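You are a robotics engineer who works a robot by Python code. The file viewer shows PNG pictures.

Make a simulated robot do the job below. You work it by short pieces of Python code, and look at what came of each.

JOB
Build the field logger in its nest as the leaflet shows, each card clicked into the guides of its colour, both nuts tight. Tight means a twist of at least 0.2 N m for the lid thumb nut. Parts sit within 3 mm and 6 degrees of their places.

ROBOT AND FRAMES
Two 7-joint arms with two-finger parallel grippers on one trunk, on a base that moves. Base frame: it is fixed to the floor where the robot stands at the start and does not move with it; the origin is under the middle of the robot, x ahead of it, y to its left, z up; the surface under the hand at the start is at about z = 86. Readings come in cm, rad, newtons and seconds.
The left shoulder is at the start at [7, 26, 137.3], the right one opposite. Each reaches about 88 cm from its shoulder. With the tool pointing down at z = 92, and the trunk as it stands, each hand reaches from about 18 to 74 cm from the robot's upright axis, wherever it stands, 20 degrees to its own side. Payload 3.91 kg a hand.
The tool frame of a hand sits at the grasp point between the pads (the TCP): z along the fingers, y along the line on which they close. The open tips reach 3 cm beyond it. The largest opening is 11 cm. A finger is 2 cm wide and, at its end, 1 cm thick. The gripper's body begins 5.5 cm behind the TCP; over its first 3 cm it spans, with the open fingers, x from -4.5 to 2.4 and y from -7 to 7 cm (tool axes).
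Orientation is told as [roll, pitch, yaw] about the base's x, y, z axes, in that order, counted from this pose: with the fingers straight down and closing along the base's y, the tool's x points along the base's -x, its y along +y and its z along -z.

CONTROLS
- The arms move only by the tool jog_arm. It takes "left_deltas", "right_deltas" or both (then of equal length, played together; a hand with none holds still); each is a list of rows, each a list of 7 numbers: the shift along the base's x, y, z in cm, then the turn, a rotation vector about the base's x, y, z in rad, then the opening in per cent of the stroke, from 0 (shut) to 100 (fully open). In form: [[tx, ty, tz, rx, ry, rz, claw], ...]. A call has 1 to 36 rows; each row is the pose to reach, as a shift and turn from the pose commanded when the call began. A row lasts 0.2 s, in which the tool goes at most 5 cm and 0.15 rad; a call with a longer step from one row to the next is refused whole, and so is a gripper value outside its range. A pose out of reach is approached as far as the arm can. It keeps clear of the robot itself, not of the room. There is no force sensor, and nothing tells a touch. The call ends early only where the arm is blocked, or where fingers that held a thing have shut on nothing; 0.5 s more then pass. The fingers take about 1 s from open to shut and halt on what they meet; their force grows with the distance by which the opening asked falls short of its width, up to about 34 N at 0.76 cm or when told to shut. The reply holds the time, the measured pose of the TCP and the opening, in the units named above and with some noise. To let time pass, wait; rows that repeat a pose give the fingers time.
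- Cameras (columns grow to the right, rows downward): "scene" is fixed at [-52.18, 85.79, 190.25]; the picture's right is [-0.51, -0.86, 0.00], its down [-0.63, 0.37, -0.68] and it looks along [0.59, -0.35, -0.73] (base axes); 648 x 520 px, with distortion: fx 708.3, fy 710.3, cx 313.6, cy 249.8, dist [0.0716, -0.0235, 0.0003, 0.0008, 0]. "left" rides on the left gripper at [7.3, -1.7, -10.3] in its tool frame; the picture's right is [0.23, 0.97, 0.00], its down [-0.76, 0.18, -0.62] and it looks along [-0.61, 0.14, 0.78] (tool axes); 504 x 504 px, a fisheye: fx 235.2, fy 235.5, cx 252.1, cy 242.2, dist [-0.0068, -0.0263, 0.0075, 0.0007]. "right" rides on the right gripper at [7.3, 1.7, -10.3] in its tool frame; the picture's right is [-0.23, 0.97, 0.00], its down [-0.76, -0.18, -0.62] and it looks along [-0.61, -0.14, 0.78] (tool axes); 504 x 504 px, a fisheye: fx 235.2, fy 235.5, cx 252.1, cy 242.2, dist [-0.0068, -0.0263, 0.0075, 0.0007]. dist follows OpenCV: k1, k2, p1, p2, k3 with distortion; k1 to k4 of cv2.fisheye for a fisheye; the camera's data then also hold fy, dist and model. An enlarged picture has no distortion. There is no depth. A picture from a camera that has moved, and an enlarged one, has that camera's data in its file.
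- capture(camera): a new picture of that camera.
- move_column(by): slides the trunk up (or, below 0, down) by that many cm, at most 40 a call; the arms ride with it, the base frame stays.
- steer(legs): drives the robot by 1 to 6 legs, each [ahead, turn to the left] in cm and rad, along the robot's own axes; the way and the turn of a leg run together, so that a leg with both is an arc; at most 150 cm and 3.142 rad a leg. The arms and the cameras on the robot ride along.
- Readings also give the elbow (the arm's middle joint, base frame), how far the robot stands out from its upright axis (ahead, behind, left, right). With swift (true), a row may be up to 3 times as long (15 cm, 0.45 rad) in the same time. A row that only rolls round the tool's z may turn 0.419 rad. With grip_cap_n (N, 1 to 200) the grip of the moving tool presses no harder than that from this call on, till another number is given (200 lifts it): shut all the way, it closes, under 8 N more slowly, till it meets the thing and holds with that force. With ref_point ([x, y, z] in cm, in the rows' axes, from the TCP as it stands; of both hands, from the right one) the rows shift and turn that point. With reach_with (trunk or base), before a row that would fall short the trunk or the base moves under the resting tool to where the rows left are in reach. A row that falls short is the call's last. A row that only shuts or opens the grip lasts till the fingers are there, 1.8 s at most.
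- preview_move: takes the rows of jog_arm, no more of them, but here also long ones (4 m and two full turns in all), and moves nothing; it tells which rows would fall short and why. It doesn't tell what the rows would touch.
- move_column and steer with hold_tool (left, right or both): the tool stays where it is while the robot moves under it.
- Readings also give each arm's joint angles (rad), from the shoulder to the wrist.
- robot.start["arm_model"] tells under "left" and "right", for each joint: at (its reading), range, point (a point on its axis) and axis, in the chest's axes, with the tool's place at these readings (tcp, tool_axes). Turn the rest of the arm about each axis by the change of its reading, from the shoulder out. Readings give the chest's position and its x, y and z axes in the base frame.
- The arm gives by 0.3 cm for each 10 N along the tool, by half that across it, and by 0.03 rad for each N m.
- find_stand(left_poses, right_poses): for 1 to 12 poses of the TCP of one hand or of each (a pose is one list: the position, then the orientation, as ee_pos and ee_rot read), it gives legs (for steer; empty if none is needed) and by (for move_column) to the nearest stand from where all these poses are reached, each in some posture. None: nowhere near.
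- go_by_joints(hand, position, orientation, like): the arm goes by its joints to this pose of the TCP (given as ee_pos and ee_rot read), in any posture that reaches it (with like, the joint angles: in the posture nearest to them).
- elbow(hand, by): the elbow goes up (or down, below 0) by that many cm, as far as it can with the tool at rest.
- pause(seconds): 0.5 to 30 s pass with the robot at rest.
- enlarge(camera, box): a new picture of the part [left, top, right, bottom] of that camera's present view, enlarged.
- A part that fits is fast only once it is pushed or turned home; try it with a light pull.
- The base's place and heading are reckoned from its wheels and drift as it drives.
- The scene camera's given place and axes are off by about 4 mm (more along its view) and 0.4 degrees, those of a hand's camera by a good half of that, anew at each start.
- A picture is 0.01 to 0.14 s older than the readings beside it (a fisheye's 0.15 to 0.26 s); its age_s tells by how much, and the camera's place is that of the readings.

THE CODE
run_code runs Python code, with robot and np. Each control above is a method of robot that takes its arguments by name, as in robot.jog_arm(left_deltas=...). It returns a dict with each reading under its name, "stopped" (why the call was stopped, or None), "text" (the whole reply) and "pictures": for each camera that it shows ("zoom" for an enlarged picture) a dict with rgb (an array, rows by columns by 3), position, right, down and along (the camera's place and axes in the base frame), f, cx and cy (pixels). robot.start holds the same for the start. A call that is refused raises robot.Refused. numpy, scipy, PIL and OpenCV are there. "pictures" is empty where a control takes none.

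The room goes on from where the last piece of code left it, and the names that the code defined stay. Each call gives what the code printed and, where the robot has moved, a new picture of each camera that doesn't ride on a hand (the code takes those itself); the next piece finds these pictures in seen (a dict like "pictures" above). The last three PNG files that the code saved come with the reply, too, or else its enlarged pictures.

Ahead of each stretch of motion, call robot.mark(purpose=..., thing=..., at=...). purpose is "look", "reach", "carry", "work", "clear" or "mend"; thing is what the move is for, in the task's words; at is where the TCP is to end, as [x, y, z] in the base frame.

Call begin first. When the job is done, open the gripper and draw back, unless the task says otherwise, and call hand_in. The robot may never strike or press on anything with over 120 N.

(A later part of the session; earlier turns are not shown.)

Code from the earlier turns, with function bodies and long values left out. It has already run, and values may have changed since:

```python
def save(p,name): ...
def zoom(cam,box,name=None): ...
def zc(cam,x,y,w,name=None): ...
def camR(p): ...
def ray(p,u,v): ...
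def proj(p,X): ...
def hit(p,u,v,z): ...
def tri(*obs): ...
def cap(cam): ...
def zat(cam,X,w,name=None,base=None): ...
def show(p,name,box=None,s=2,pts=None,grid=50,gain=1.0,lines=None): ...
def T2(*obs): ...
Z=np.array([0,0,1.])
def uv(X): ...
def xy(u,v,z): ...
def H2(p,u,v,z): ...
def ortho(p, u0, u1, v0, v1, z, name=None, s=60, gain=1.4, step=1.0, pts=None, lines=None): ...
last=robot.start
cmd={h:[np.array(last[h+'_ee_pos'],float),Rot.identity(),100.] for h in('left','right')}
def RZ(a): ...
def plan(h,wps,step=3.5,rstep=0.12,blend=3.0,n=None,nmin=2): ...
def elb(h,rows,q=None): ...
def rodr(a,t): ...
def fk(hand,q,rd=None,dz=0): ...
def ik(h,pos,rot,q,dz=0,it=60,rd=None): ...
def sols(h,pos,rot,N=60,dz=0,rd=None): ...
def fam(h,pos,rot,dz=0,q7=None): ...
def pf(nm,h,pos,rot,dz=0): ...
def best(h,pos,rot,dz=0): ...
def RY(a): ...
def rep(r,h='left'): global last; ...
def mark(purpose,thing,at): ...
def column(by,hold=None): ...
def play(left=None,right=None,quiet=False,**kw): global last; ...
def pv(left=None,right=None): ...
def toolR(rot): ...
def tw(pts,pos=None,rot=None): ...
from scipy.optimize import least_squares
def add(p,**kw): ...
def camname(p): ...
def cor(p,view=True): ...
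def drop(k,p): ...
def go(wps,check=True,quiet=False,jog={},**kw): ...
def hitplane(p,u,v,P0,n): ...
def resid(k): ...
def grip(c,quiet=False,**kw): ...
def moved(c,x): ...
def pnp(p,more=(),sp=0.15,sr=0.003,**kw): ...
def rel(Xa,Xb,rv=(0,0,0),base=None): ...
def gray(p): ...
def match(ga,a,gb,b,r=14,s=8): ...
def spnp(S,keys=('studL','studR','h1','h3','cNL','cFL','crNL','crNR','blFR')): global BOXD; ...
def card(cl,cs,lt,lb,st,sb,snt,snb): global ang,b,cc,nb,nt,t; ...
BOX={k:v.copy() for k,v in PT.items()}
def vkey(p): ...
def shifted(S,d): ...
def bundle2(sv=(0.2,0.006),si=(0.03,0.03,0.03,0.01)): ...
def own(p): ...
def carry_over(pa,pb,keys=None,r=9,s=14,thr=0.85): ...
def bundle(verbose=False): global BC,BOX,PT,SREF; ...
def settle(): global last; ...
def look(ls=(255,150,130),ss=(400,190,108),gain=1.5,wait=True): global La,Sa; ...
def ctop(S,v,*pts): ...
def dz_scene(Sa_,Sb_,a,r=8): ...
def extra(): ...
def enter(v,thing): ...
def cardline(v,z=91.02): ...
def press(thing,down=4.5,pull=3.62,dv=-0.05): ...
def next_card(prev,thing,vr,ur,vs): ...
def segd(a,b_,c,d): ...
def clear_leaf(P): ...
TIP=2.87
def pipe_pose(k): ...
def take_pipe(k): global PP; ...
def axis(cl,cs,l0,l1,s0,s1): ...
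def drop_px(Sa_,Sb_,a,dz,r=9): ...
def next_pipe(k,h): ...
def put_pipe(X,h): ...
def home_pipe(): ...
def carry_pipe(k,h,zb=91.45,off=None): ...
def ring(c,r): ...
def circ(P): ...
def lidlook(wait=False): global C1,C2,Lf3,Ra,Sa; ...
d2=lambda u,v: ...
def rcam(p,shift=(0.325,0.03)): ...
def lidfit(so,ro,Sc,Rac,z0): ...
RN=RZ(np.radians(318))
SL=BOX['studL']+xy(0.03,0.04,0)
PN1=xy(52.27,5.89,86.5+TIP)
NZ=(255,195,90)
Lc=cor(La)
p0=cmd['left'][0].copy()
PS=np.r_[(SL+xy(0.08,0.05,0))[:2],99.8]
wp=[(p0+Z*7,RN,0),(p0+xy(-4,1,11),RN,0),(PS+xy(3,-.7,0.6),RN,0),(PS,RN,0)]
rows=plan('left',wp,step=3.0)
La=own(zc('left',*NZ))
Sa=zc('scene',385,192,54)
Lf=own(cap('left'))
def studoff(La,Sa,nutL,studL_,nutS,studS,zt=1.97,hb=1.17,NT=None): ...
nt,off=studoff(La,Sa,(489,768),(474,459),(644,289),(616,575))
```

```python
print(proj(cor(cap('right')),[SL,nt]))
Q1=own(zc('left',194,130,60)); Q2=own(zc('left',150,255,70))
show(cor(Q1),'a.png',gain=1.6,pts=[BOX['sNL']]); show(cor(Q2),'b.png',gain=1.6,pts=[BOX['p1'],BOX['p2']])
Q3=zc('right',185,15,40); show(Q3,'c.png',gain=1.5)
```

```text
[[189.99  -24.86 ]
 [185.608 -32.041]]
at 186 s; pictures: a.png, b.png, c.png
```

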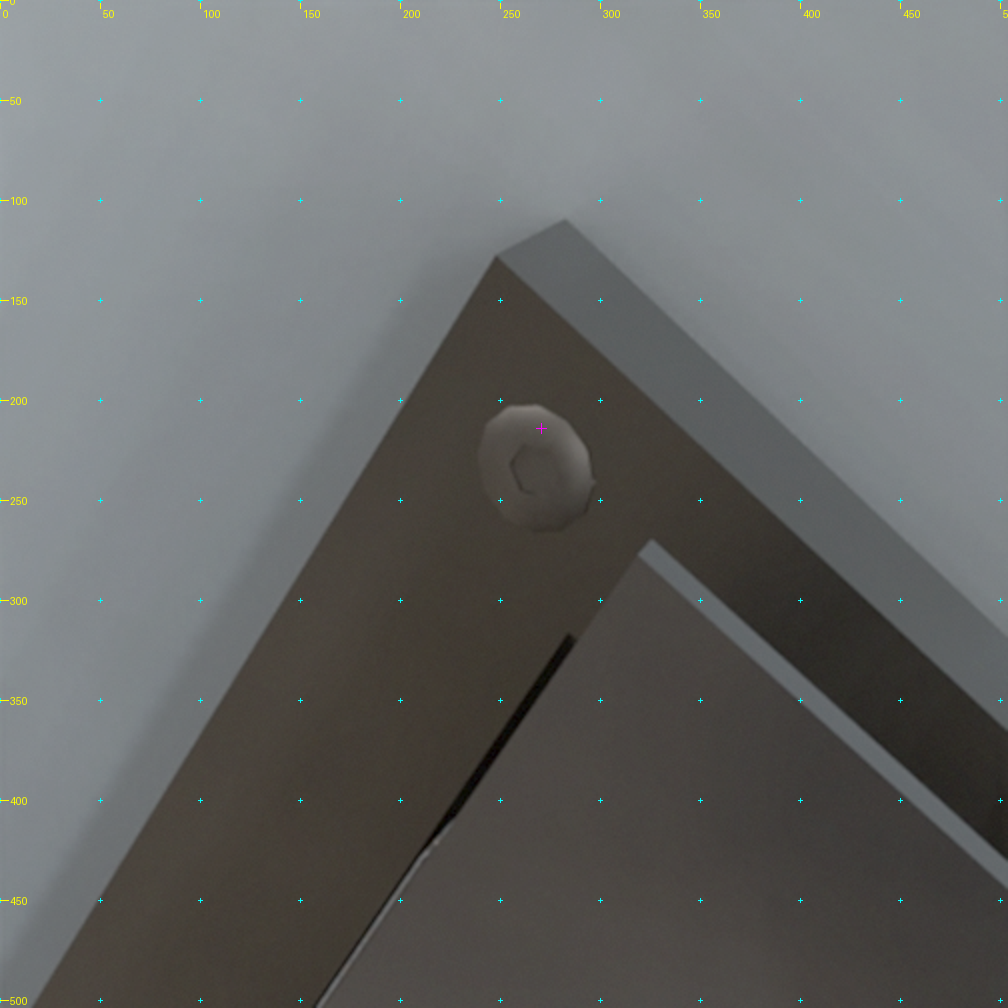

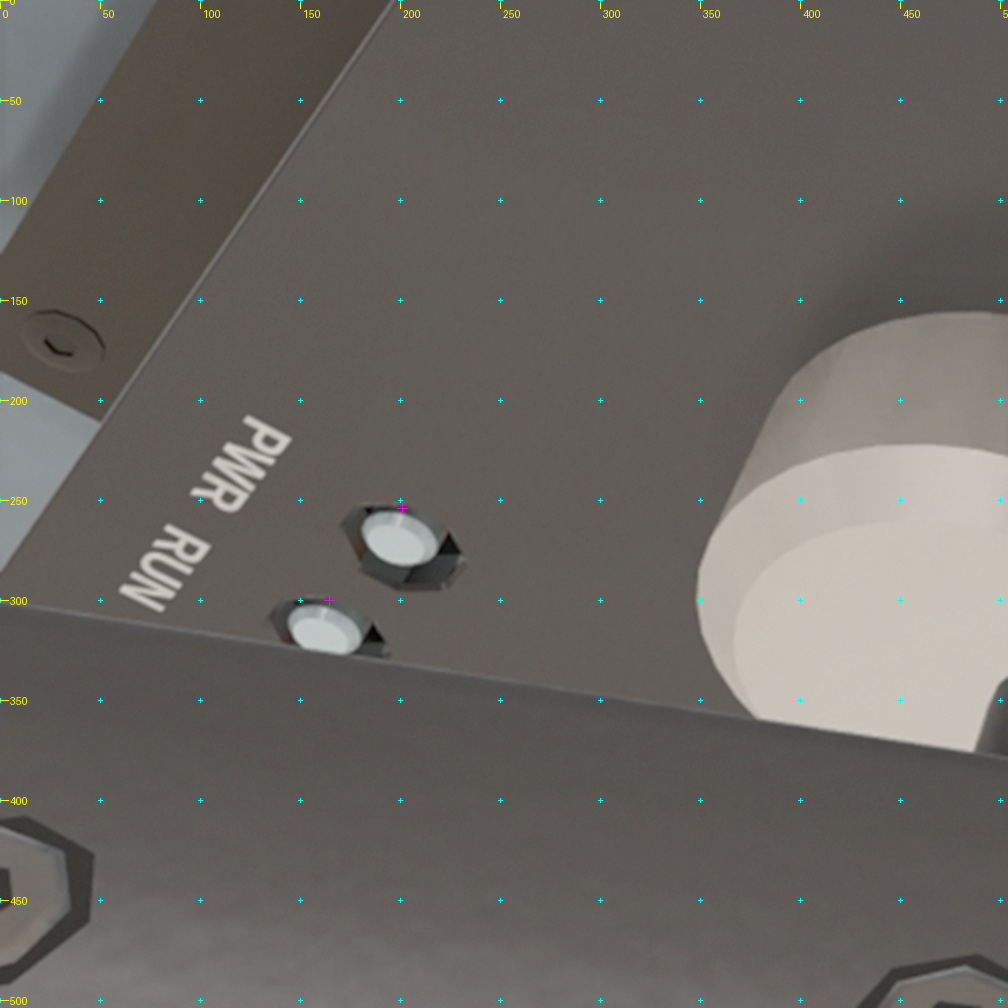

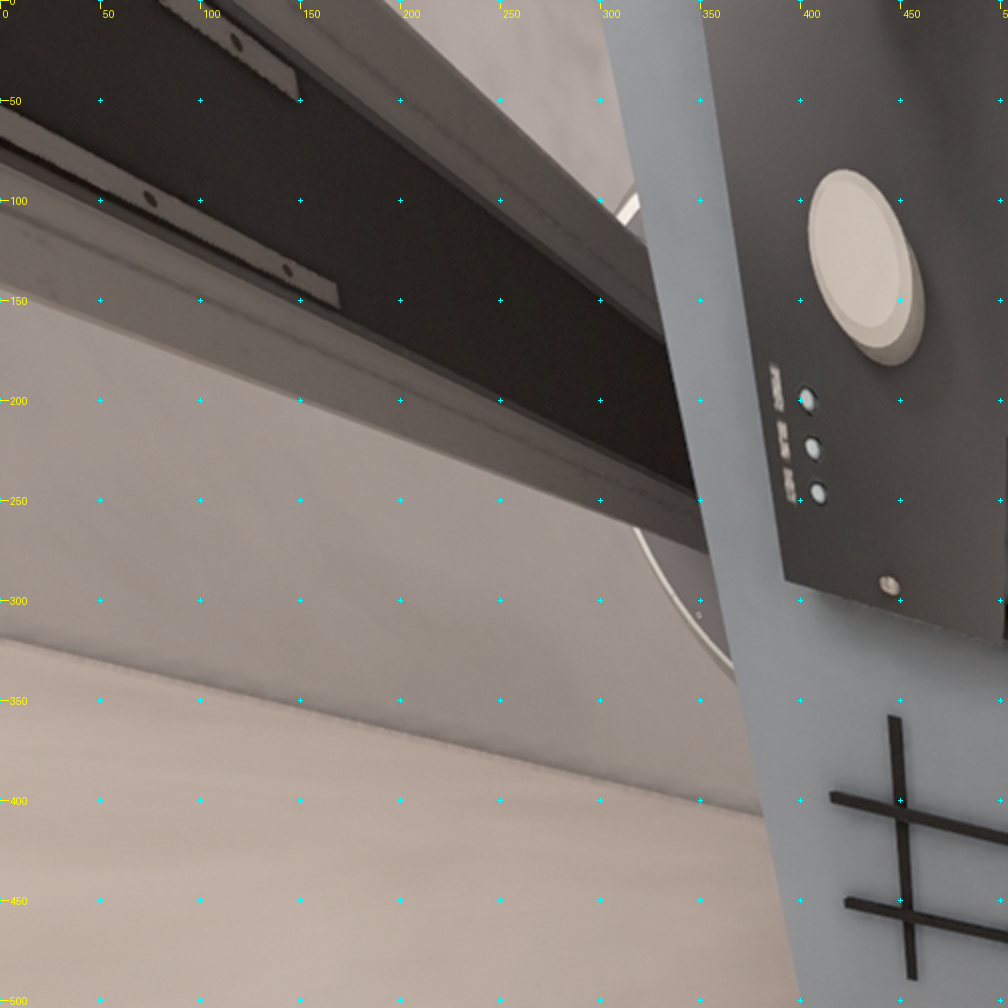

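```python
BOX['sbL']=BOX['studL']-Z*1.2; BOX['sbR']=BOX['studR']-Z*1.2
for k in('sNL','sNR','sFL','sFR'): BOX[k+'_']=BOX[k]-xy(0.03,0.04,0)
BOX['lNL']=xy(35.92+0.02-5.99,0.52+0.04+10.77-0.02,93.13)
cs=pnp(La,more=[(Q1,dict(sNL_=(535,468),lNL=(639,555))),(Q2,dict(sNR_=(62,343),p1=(400,541),p2=(324,632)))],sp=0.25,sr=0.006,sbL=(474,459))
c0=cor(La); ntb=cs[0]['position']+camR(cs[0])@camR(c0).T@(nt-c0['position'])
print('nut top in box frame',uv(ntb),'stud-nut',uv(BOX['studL']-ntb))
print('scene',uv(H2(cor(Sa),644,289,ntb[2])-H2(cor(Sa),616,575,94.31)))
```

```text
pnp left shift uv [-0.361  0.151 -0.202] rot [-0.256 -7.977  4.757] res [ 0.   1.9  2.1  1.7 -2.4 -2.3 -3.1  0.4  0.6 -0.7  3.2 -0.4]
nut top in box frame [35.776 10.464 97.671] stud-nut [ 0.143 -0.26  -3.357]
scene [-0.128  0.197  3.361]
at 186 s; pictures: none, as the robot has not moved
```

```python
S0=Sa; p0=cmd['left'][0].copy()
go([(p0+xy(0.135,-0.235,-1.7),RN,0)],step=0.8)
settle()
def nutlook(sz=(385,192,54)):
    global La,Sa
    La=own(zc('left',*NZ)); Sa=zc('scene',*sz); show(La,'a.png',gain=1.3); show(Sa,'b.png',gain=1.3)
nutlook()
P2=lambda c,X:(proj(c,X)[0]+.5)*2-.5
ST=H2(cor(S0),616,575,94.31)
e=P2(cor(Sa),ST+Z*(3.36-1.7)); m,s=match(gray(S0),np.array([644,289])/2-.25,gray(Sa),e/2-.25,r=28,s=12); print('expected',e,'seen',(m+.25)*2,s)
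print(uv(H2(cor(Sa),*((m+.25)*2),ST[2]+1.66)-ST))
Lf=own(cap('left')); show(Lf,'c.png',gain=1.4)
```

```text
stopped None | t 187.0 | uv [36.08  10.044 97.89 ] cmd [36.164 10.059 98.1  ] rot [0.0, 0.0, -0.737] cmd [ 0.     0.    -0.733] open 2.46
   q [1.707, 0.372, -2.288, 2.478, -1.021, -0.417, 2.775] elbow [ 52.788  22.084 136.26 ] chest [0.06, -0.03, 133.54]
    left joints allow a turn about the tool's z of [5.76, -0.175]
at [36.073 10.056 97.87 ] cmd [36.164 10.059 98.1  ] open 2.46 rot [0.0, 0.0, -0.737]
expected [630.687 425.665] seen [634.542 416.583] 0.99427575
[ 0.043 -0.109  1.66 ]
at 188 s; pictures: scene, a.png, b.png, c.png
```

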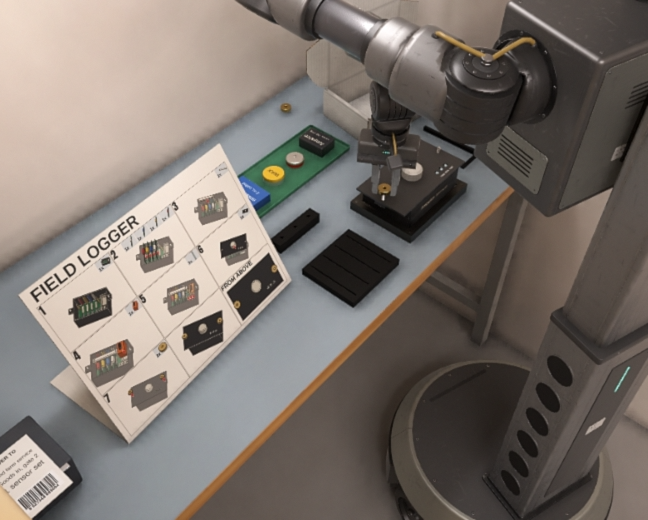

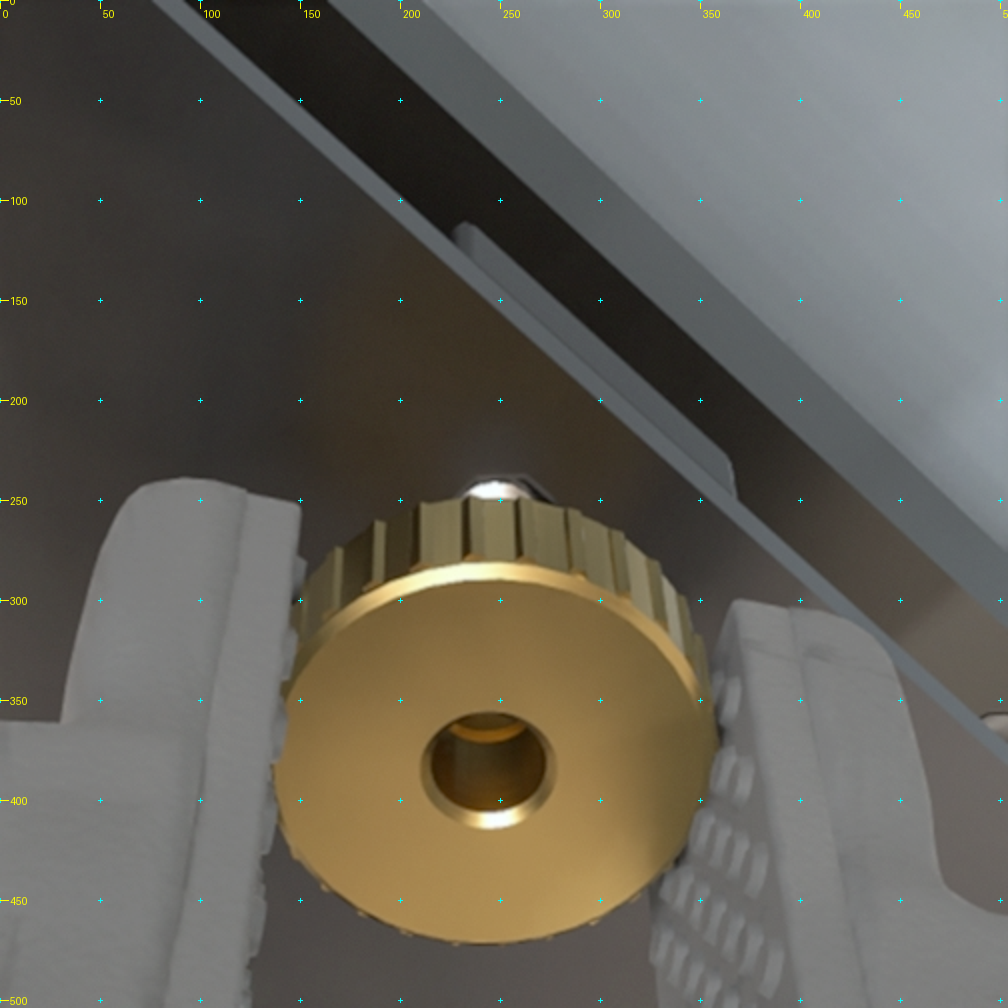

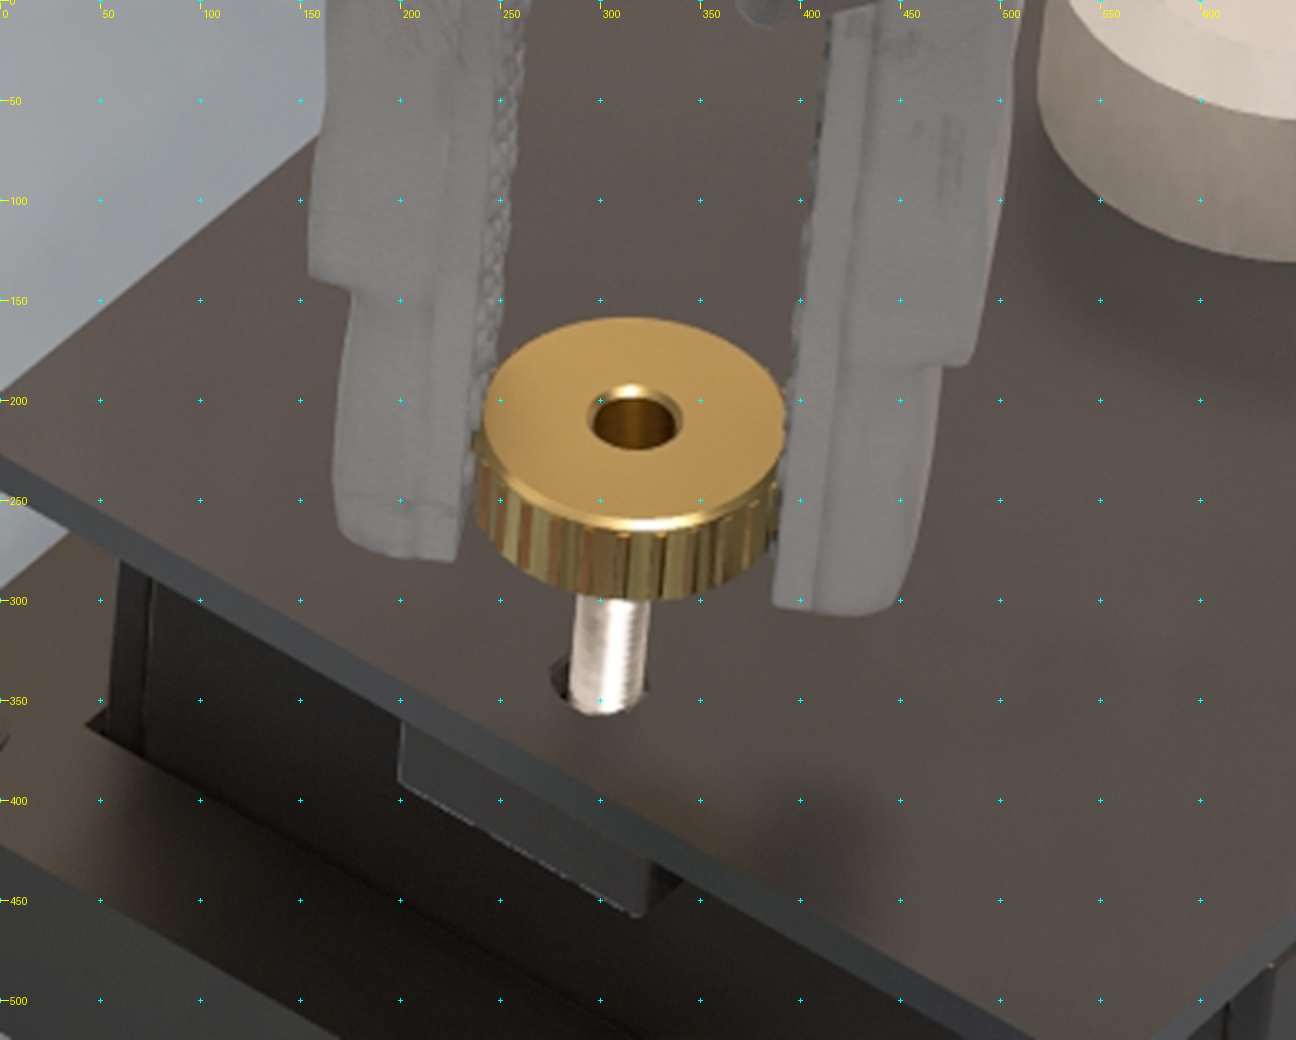

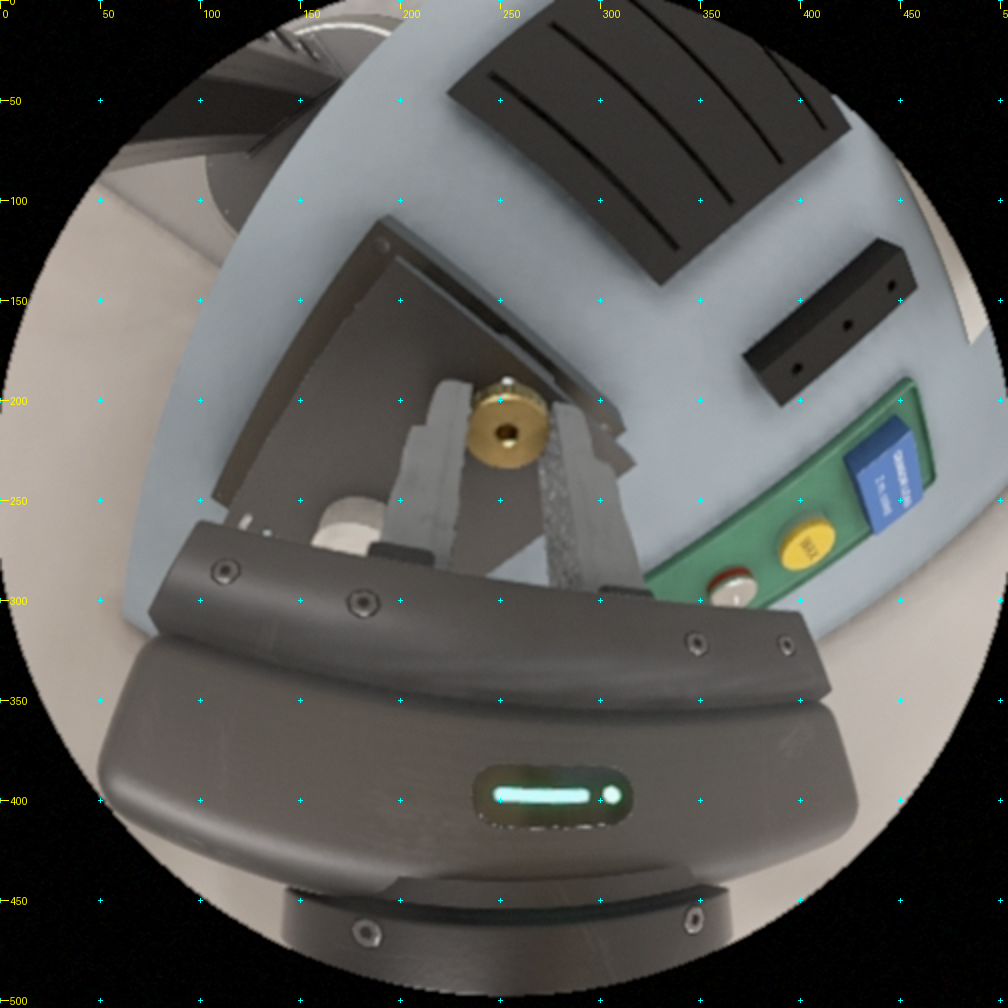

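```python
nt,off=studoff(La,Sa,(489,768),(496,524),(634.5,416.6),(616,575))
S1=Sa; p0=cmd['left'][0].copy(); zref=p0[2]; pref=(m+.25)*2
d=xy(-0.04,0.09,0)
go([(p0+d-Z*0.2,RN,0),(p0+d-Z*0.85,RN,0)],step=0.3,blend=0.1)
settle(); nutlook()
def nuth(Sa,ST,guess,ref=None,rp=(644,289)):
    ref=S0 if ref is None else ref
    e=P2(cor(Sa),ST+Z*guess); m,s=match(gray(ref),np.array(rp)/2-.25,gray(Sa),e/2-.25,r=28,s=25); m=(m+.25)*2
    o=least_squares(lambda h:P2(cor(Sa),ST+Z*h[0])-m,[guess]); print('nut top above stud top %.3f'%o.x[0],'side px',o.fun,'score %.2f'%s,'cmd z',cmd['left'][0][2]); return o.x[0]
nuth(Sa,ST,0.85)
```

```text
nut top [36.151 10.059 96.13 ] in tool [ 0.005 -0.011  1.97 ] stud-nut [-0.044  0.121 -1.649] stud [36.107 10.18  94.481] res [-0.508 -0.128 -0.477 -0.089  0.259]
stopped None | t 188.8 | uv [36.168 10.056 97.01 ] cmd [36.124 10.149 97.25 ] rot [-0.002, 0.0, -0.737] cmd [ 0.     0.    -0.733] open 2.46
   q [1.681, 0.377, -2.293, 2.459, -1.018, -0.436, 2.754] elbow [ 52.583  22.195 135.59 ] chest [0.04, -0.02, 133.55]
    left joints allow a turn about the tool's z of [5.76, -0.175]
at [36.162 10.069 97.02 ] cmd [36.124 10.149 97.25 ] open 2.46 rot [-0.002, 0.0, -0.737]
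nut top above stud top 0.852 side px [1.954 0.192] score 0.99 cmd z 97.25
at 189 s; pictures: scene, a.png, b.png
```

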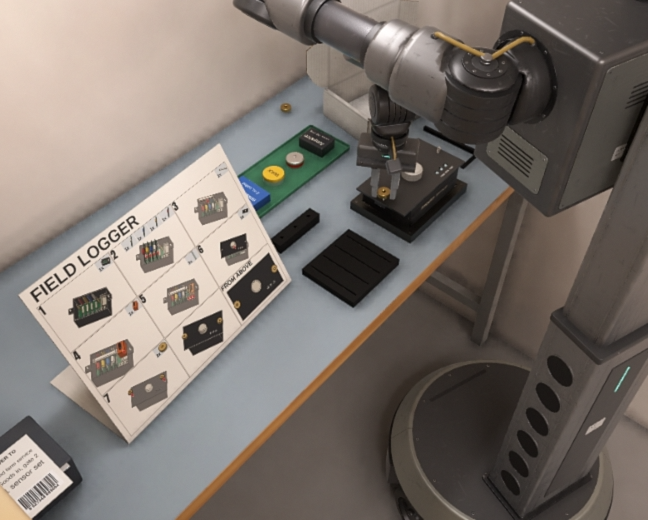

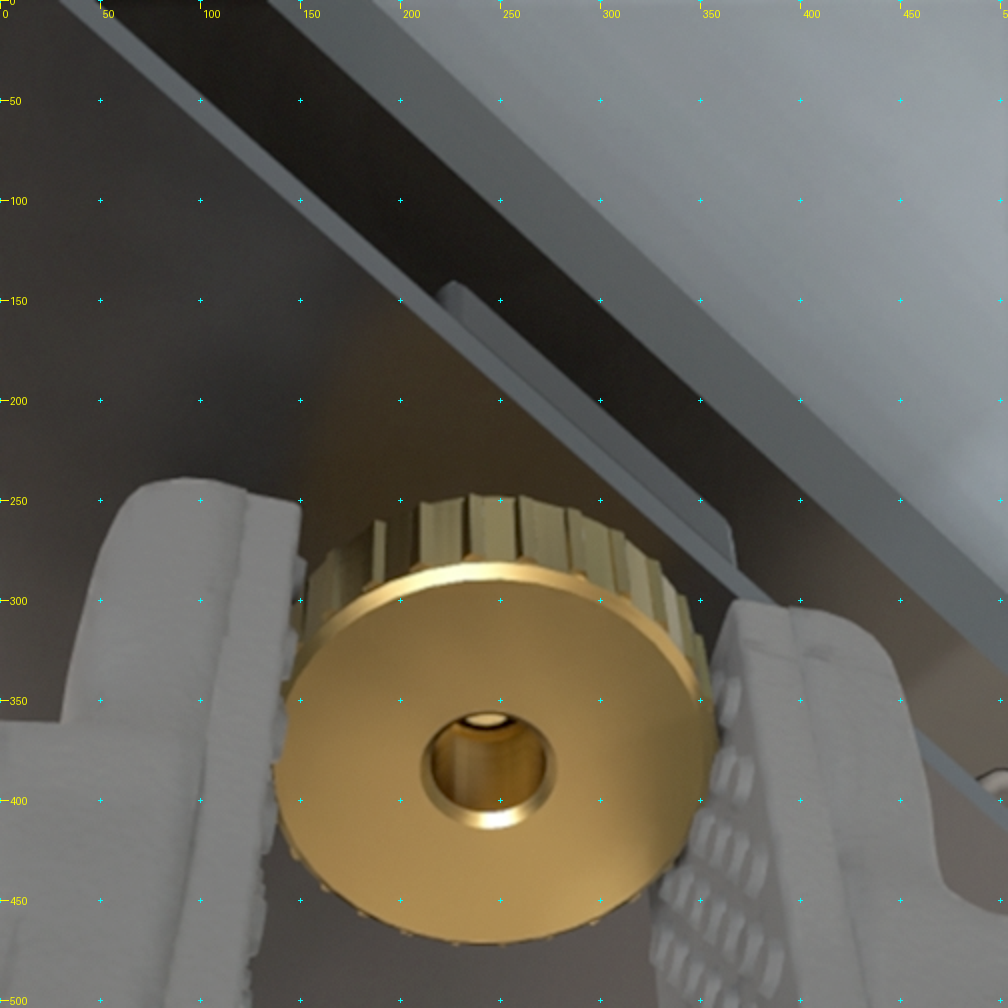

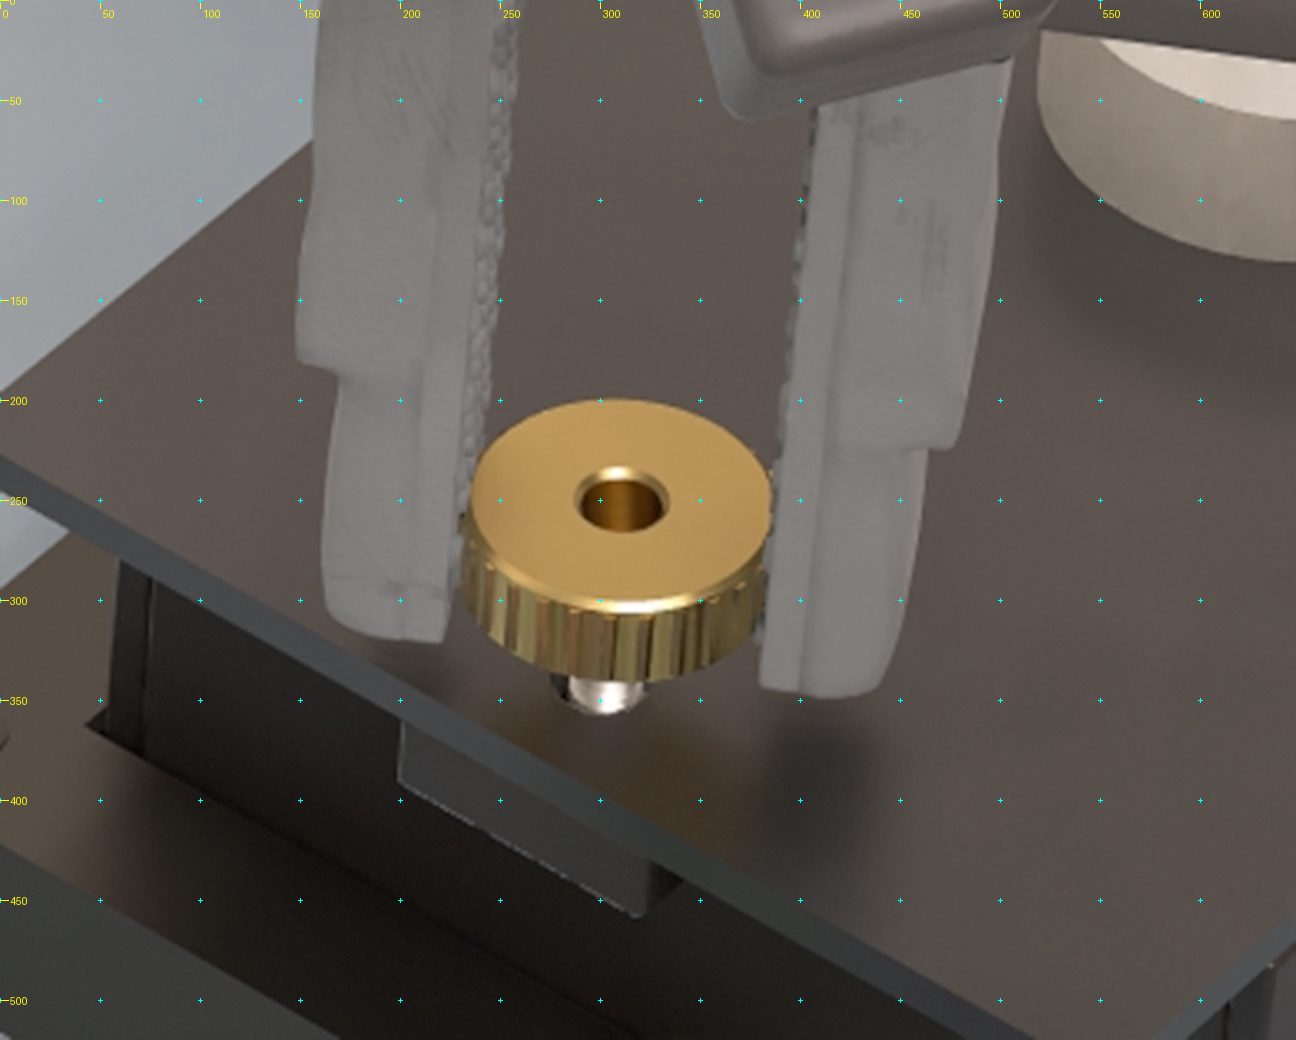

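```python
p0=cmd['left'][0].copy()
mark('work','thumb nut',p0-Z*0.8)
go([(p0+xy(-0.01,-0.01,-0.42),RN,0)],step=0.25)
settle(); nutlook(); nuth(Sa,ST,0.5)
```

```text
stopped None | t 190.0 | uv [36.061 10.208 96.8  ] cmd [36.114 10.139 96.83 ] rot [0.0, -0.002, -0.737] cmd [ 0.     0.    -0.733] open 2.46
   q [1.672, 0.379, -2.295, 2.454, -1.018, -0.443, 2.749] elbow [ 52.782  22.096 135.07 ] chest [0.04, -0.08, 133.57]
    left joints allow a turn about the tool's z of [5.76, -0.175]
at [36.061 10.208 96.8  ] cmd [36.114 10.139 96.83 ] open 2.46 rot [0.0, -0.002, -0.737]
nut top above stud top 0.608 side px [0.302 0.03 ] score 0.98 cmd z 96.83
at 191 s; pictures: scene, a.png, b.png
```

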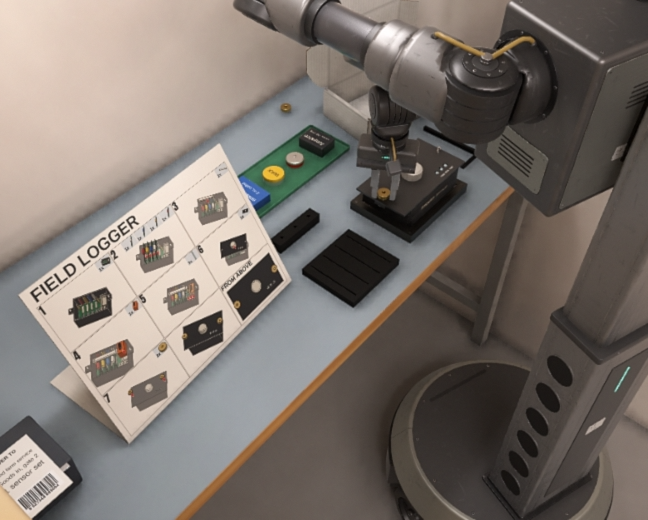

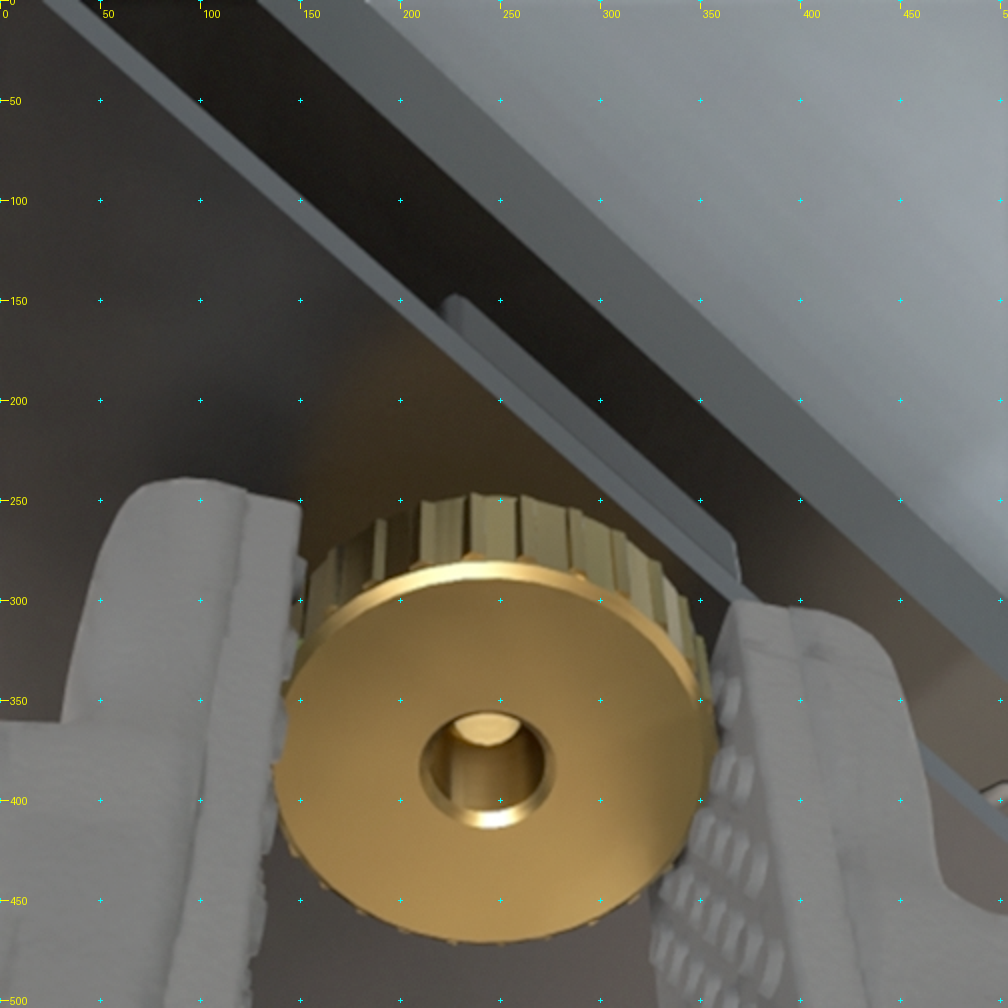

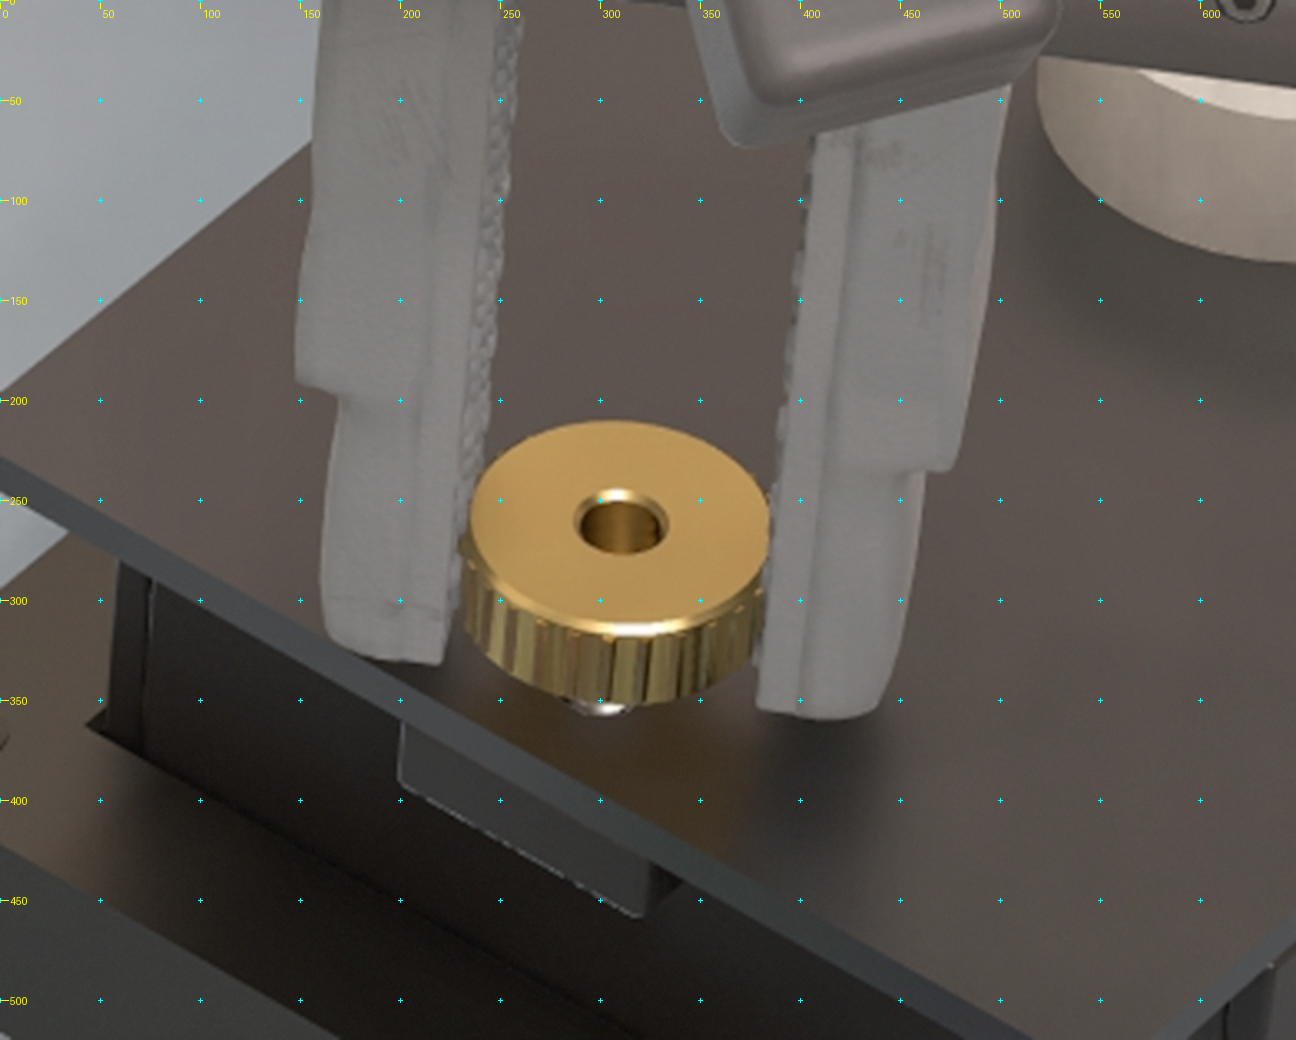

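```python
def twist(ang,dz=0,claw=0,rate=0.33,dxy=(0,0),quiet=False,**kw):
    n=2
    def prof(n):
        k=np.arange(n); w=np.minimum(1,np.minimum((k+1)/2.0,(n-k)/2.0)); return w/w.sum()
    while (prof(n)*abs(ang)).max()>rate: n+=1
    s=np.cumsum(prof(n)); d=xy(dxy[0],dxy[1],dz)
    return play([[*(d*t),0,0,ang*t,claw] for t in s],quiet=quiet,**kw)
Lprev=La
try: twist(-np.pi,-0.08,grip_cap_n=25)
except robot.Refused as e: print('refused',e)
settle(); nutlook(); nuth(Sa,ST,0.5)
```

```text
stopped None | t 193.1 | uv [36.09 10.42 96.75] cmd [36.114 10.139 96.75 ] rot [-0.001, -0.004, 2.412] cmd [0.    0.    2.409] open 2.51
   q [1.555, 0.449, -2.124, 2.456, -1.208, -0.429, -0.37] elbow [ 52.401  24.608 131.73 ] chest [-0.02, 0.11, 133.85]
    left joints allow a turn about the tool's z of [2.618, -3.316]
at [36.099 10.417 96.75 ] cmd [36.114 10.139 96.75 ] open 2.51 rot [0.001, -0.004, 2.412]
nut top above stud top 0.560 side px [0.487 0.048] score 0.94 cmd z 96.75
at 194 s; pictures: scene, a.png, b.png
```

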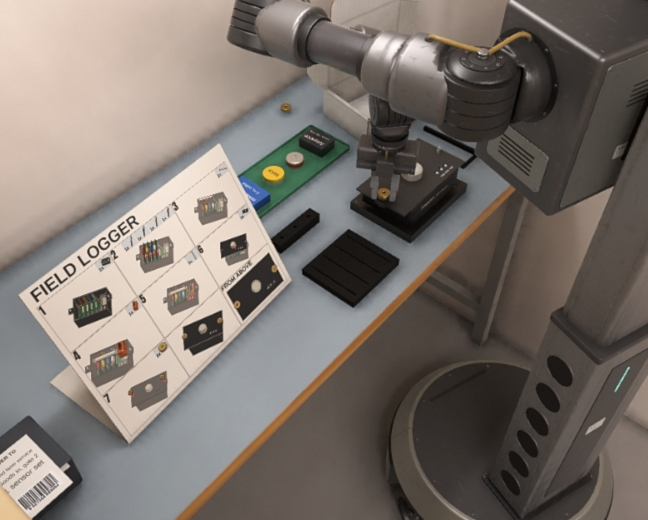

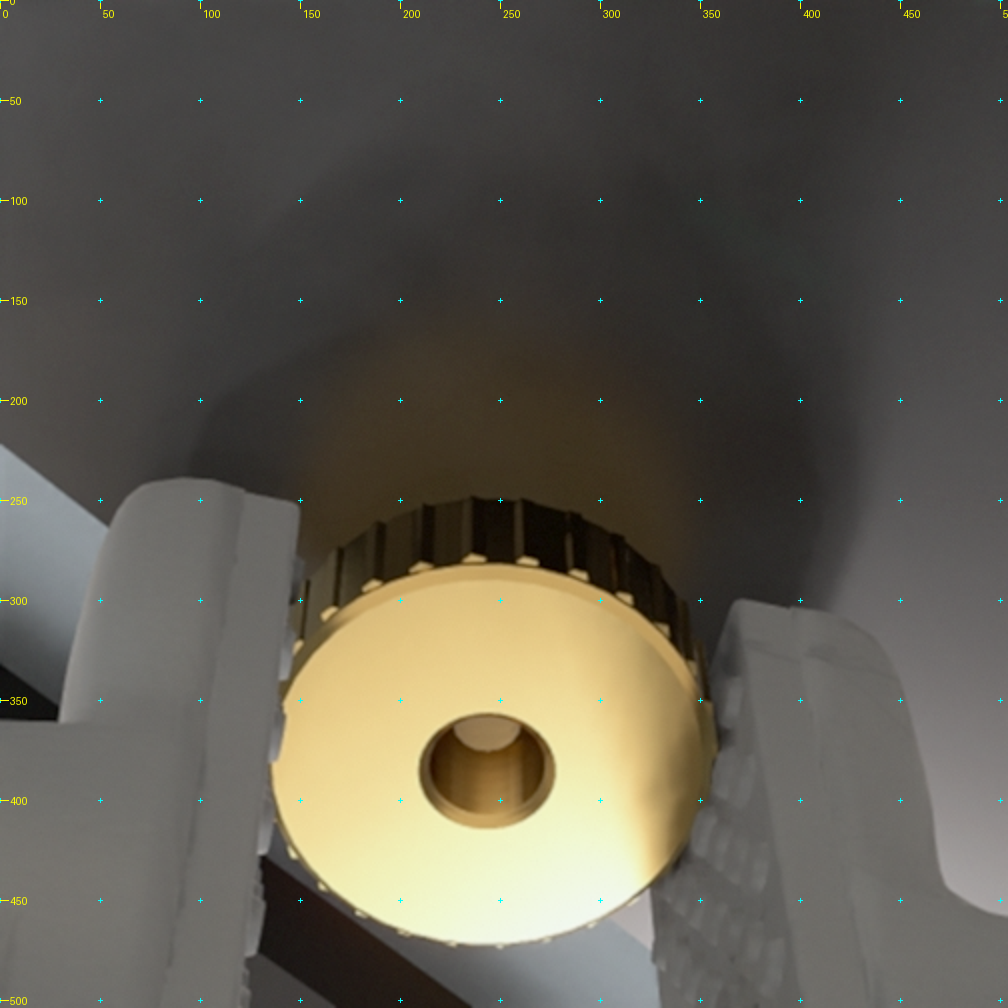

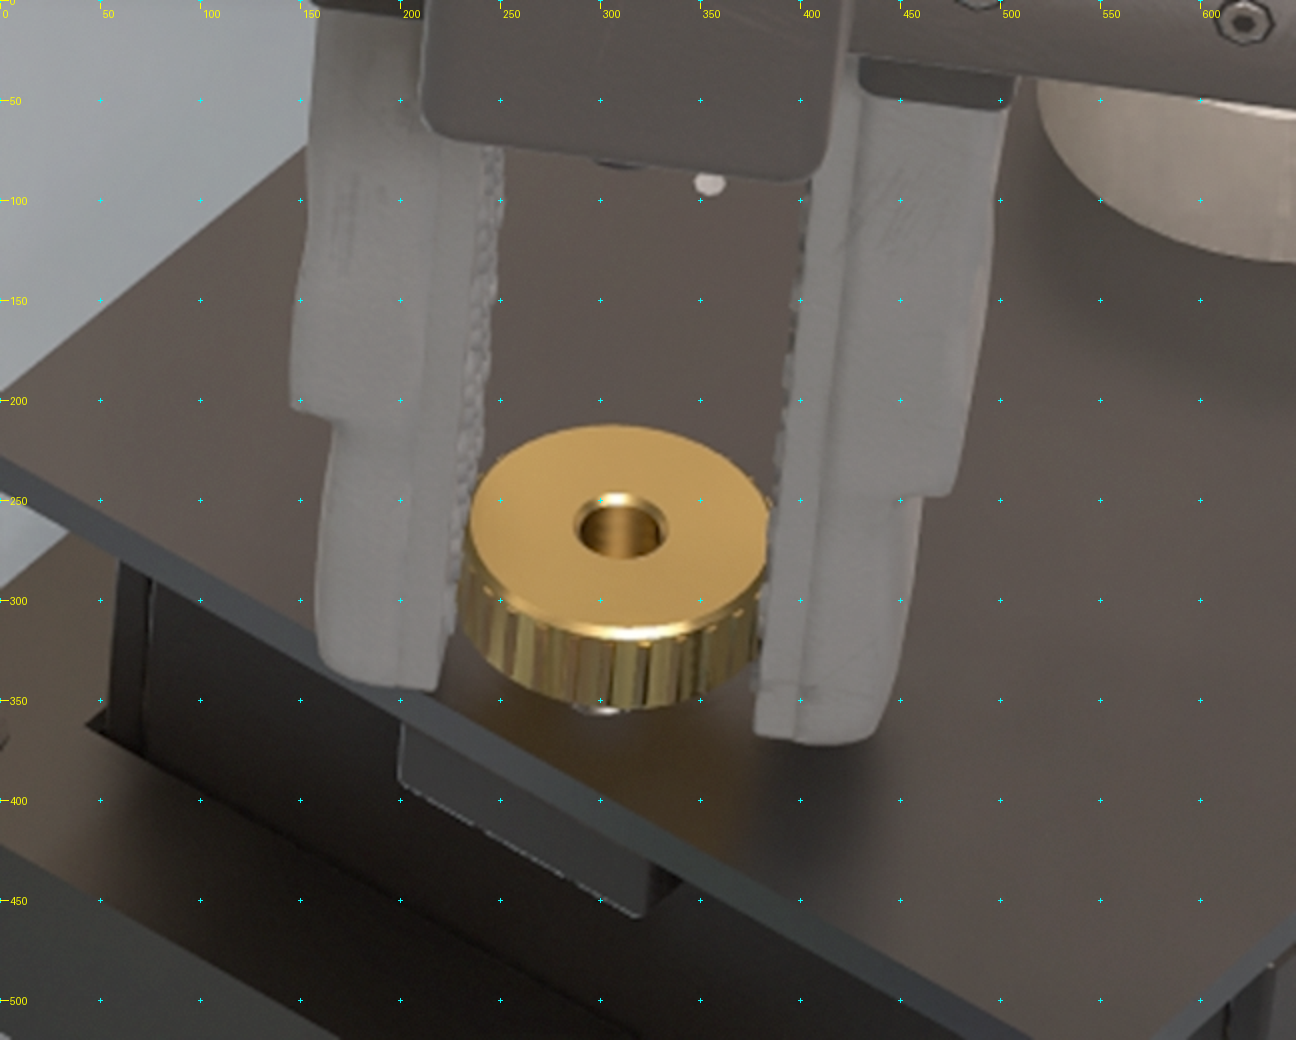

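```python
twist(-2.53,-0.02,dxy=(0.02,0.06),rate=0.38)
AX=xy(36.06,10.24,0)
def stroke(z_regrip,ang=5.75,back=None,dz=None,op=32):
    back=ang if back is None else back
    grip(op,quiet=True)
    assert last['left_opening']>3.2,last['left_opening']
    d=uv(AX-cmd['left'][0])
    twist(back,z_regrip-cmd['left'][0][2],claw=op,rate=0.41,dxy=d[:2],quiet=True)
    grip(0,quiet=True); print('gripped',last['left_opening'],'q7',last['left_joint angles'][6])
    assert 2.3<last['left_opening']<2.75
    twist(-ang,-0.1*ang/6.283 if dz is None else dz,rate=0.38)
# free height: nut top 0.85 above the stud at cmd z 97.25
stroke(97.25-0.85+0.52)
settle(); nutlook()
try: nuth(Sa,ST,0.45)
except Exception as e: print(e)
```

```text
stopped None | t 195.7 | uv [36.166 10.268 96.73 ] cmd [36.134 10.199 96.73 ] rot [-0.001, -0.002, -0.125] cmd [ 0.     0.    -0.121] open 2.51
   q [1.531, 0.463, -2.091, 2.454, -1.237, -0.435, -2.908] elbow [ 52.724  24.911 130.88 ] chest [-0.05, 0.09, 133.87]
    left joints allow a turn about the tool's z of [0.0, -5.934]
gripped 2.5 q7 2.838
stopped None | t 205.5 | uv [36.096 10.281 96.74 ] cmd [36.06  10.24  96.828] rot [0.004, 0.0, -0.124] cmd [ 0.     0.    -0.121] open 2.5
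   q [1.539, 0.452, -2.103, 2.456, -1.23, -0.433, -2.896] elbow [ 52.759  24.699 130.96 ] chest [0.09, 0.1, 133.85]
    left joints allow a turn about the tool's z of [0.0, -5.934]
at [36.096 10.281 96.74 ] cmd [36.06  10.24  96.828] open 2.5 rot [0.004, 0.0, -0.122]
nut top above stud top 0.456 side px [1.054 0.104] score 0.72 cmd z 96.82848320865828
at 206 s; pictures: scene, a.png, b.png
```

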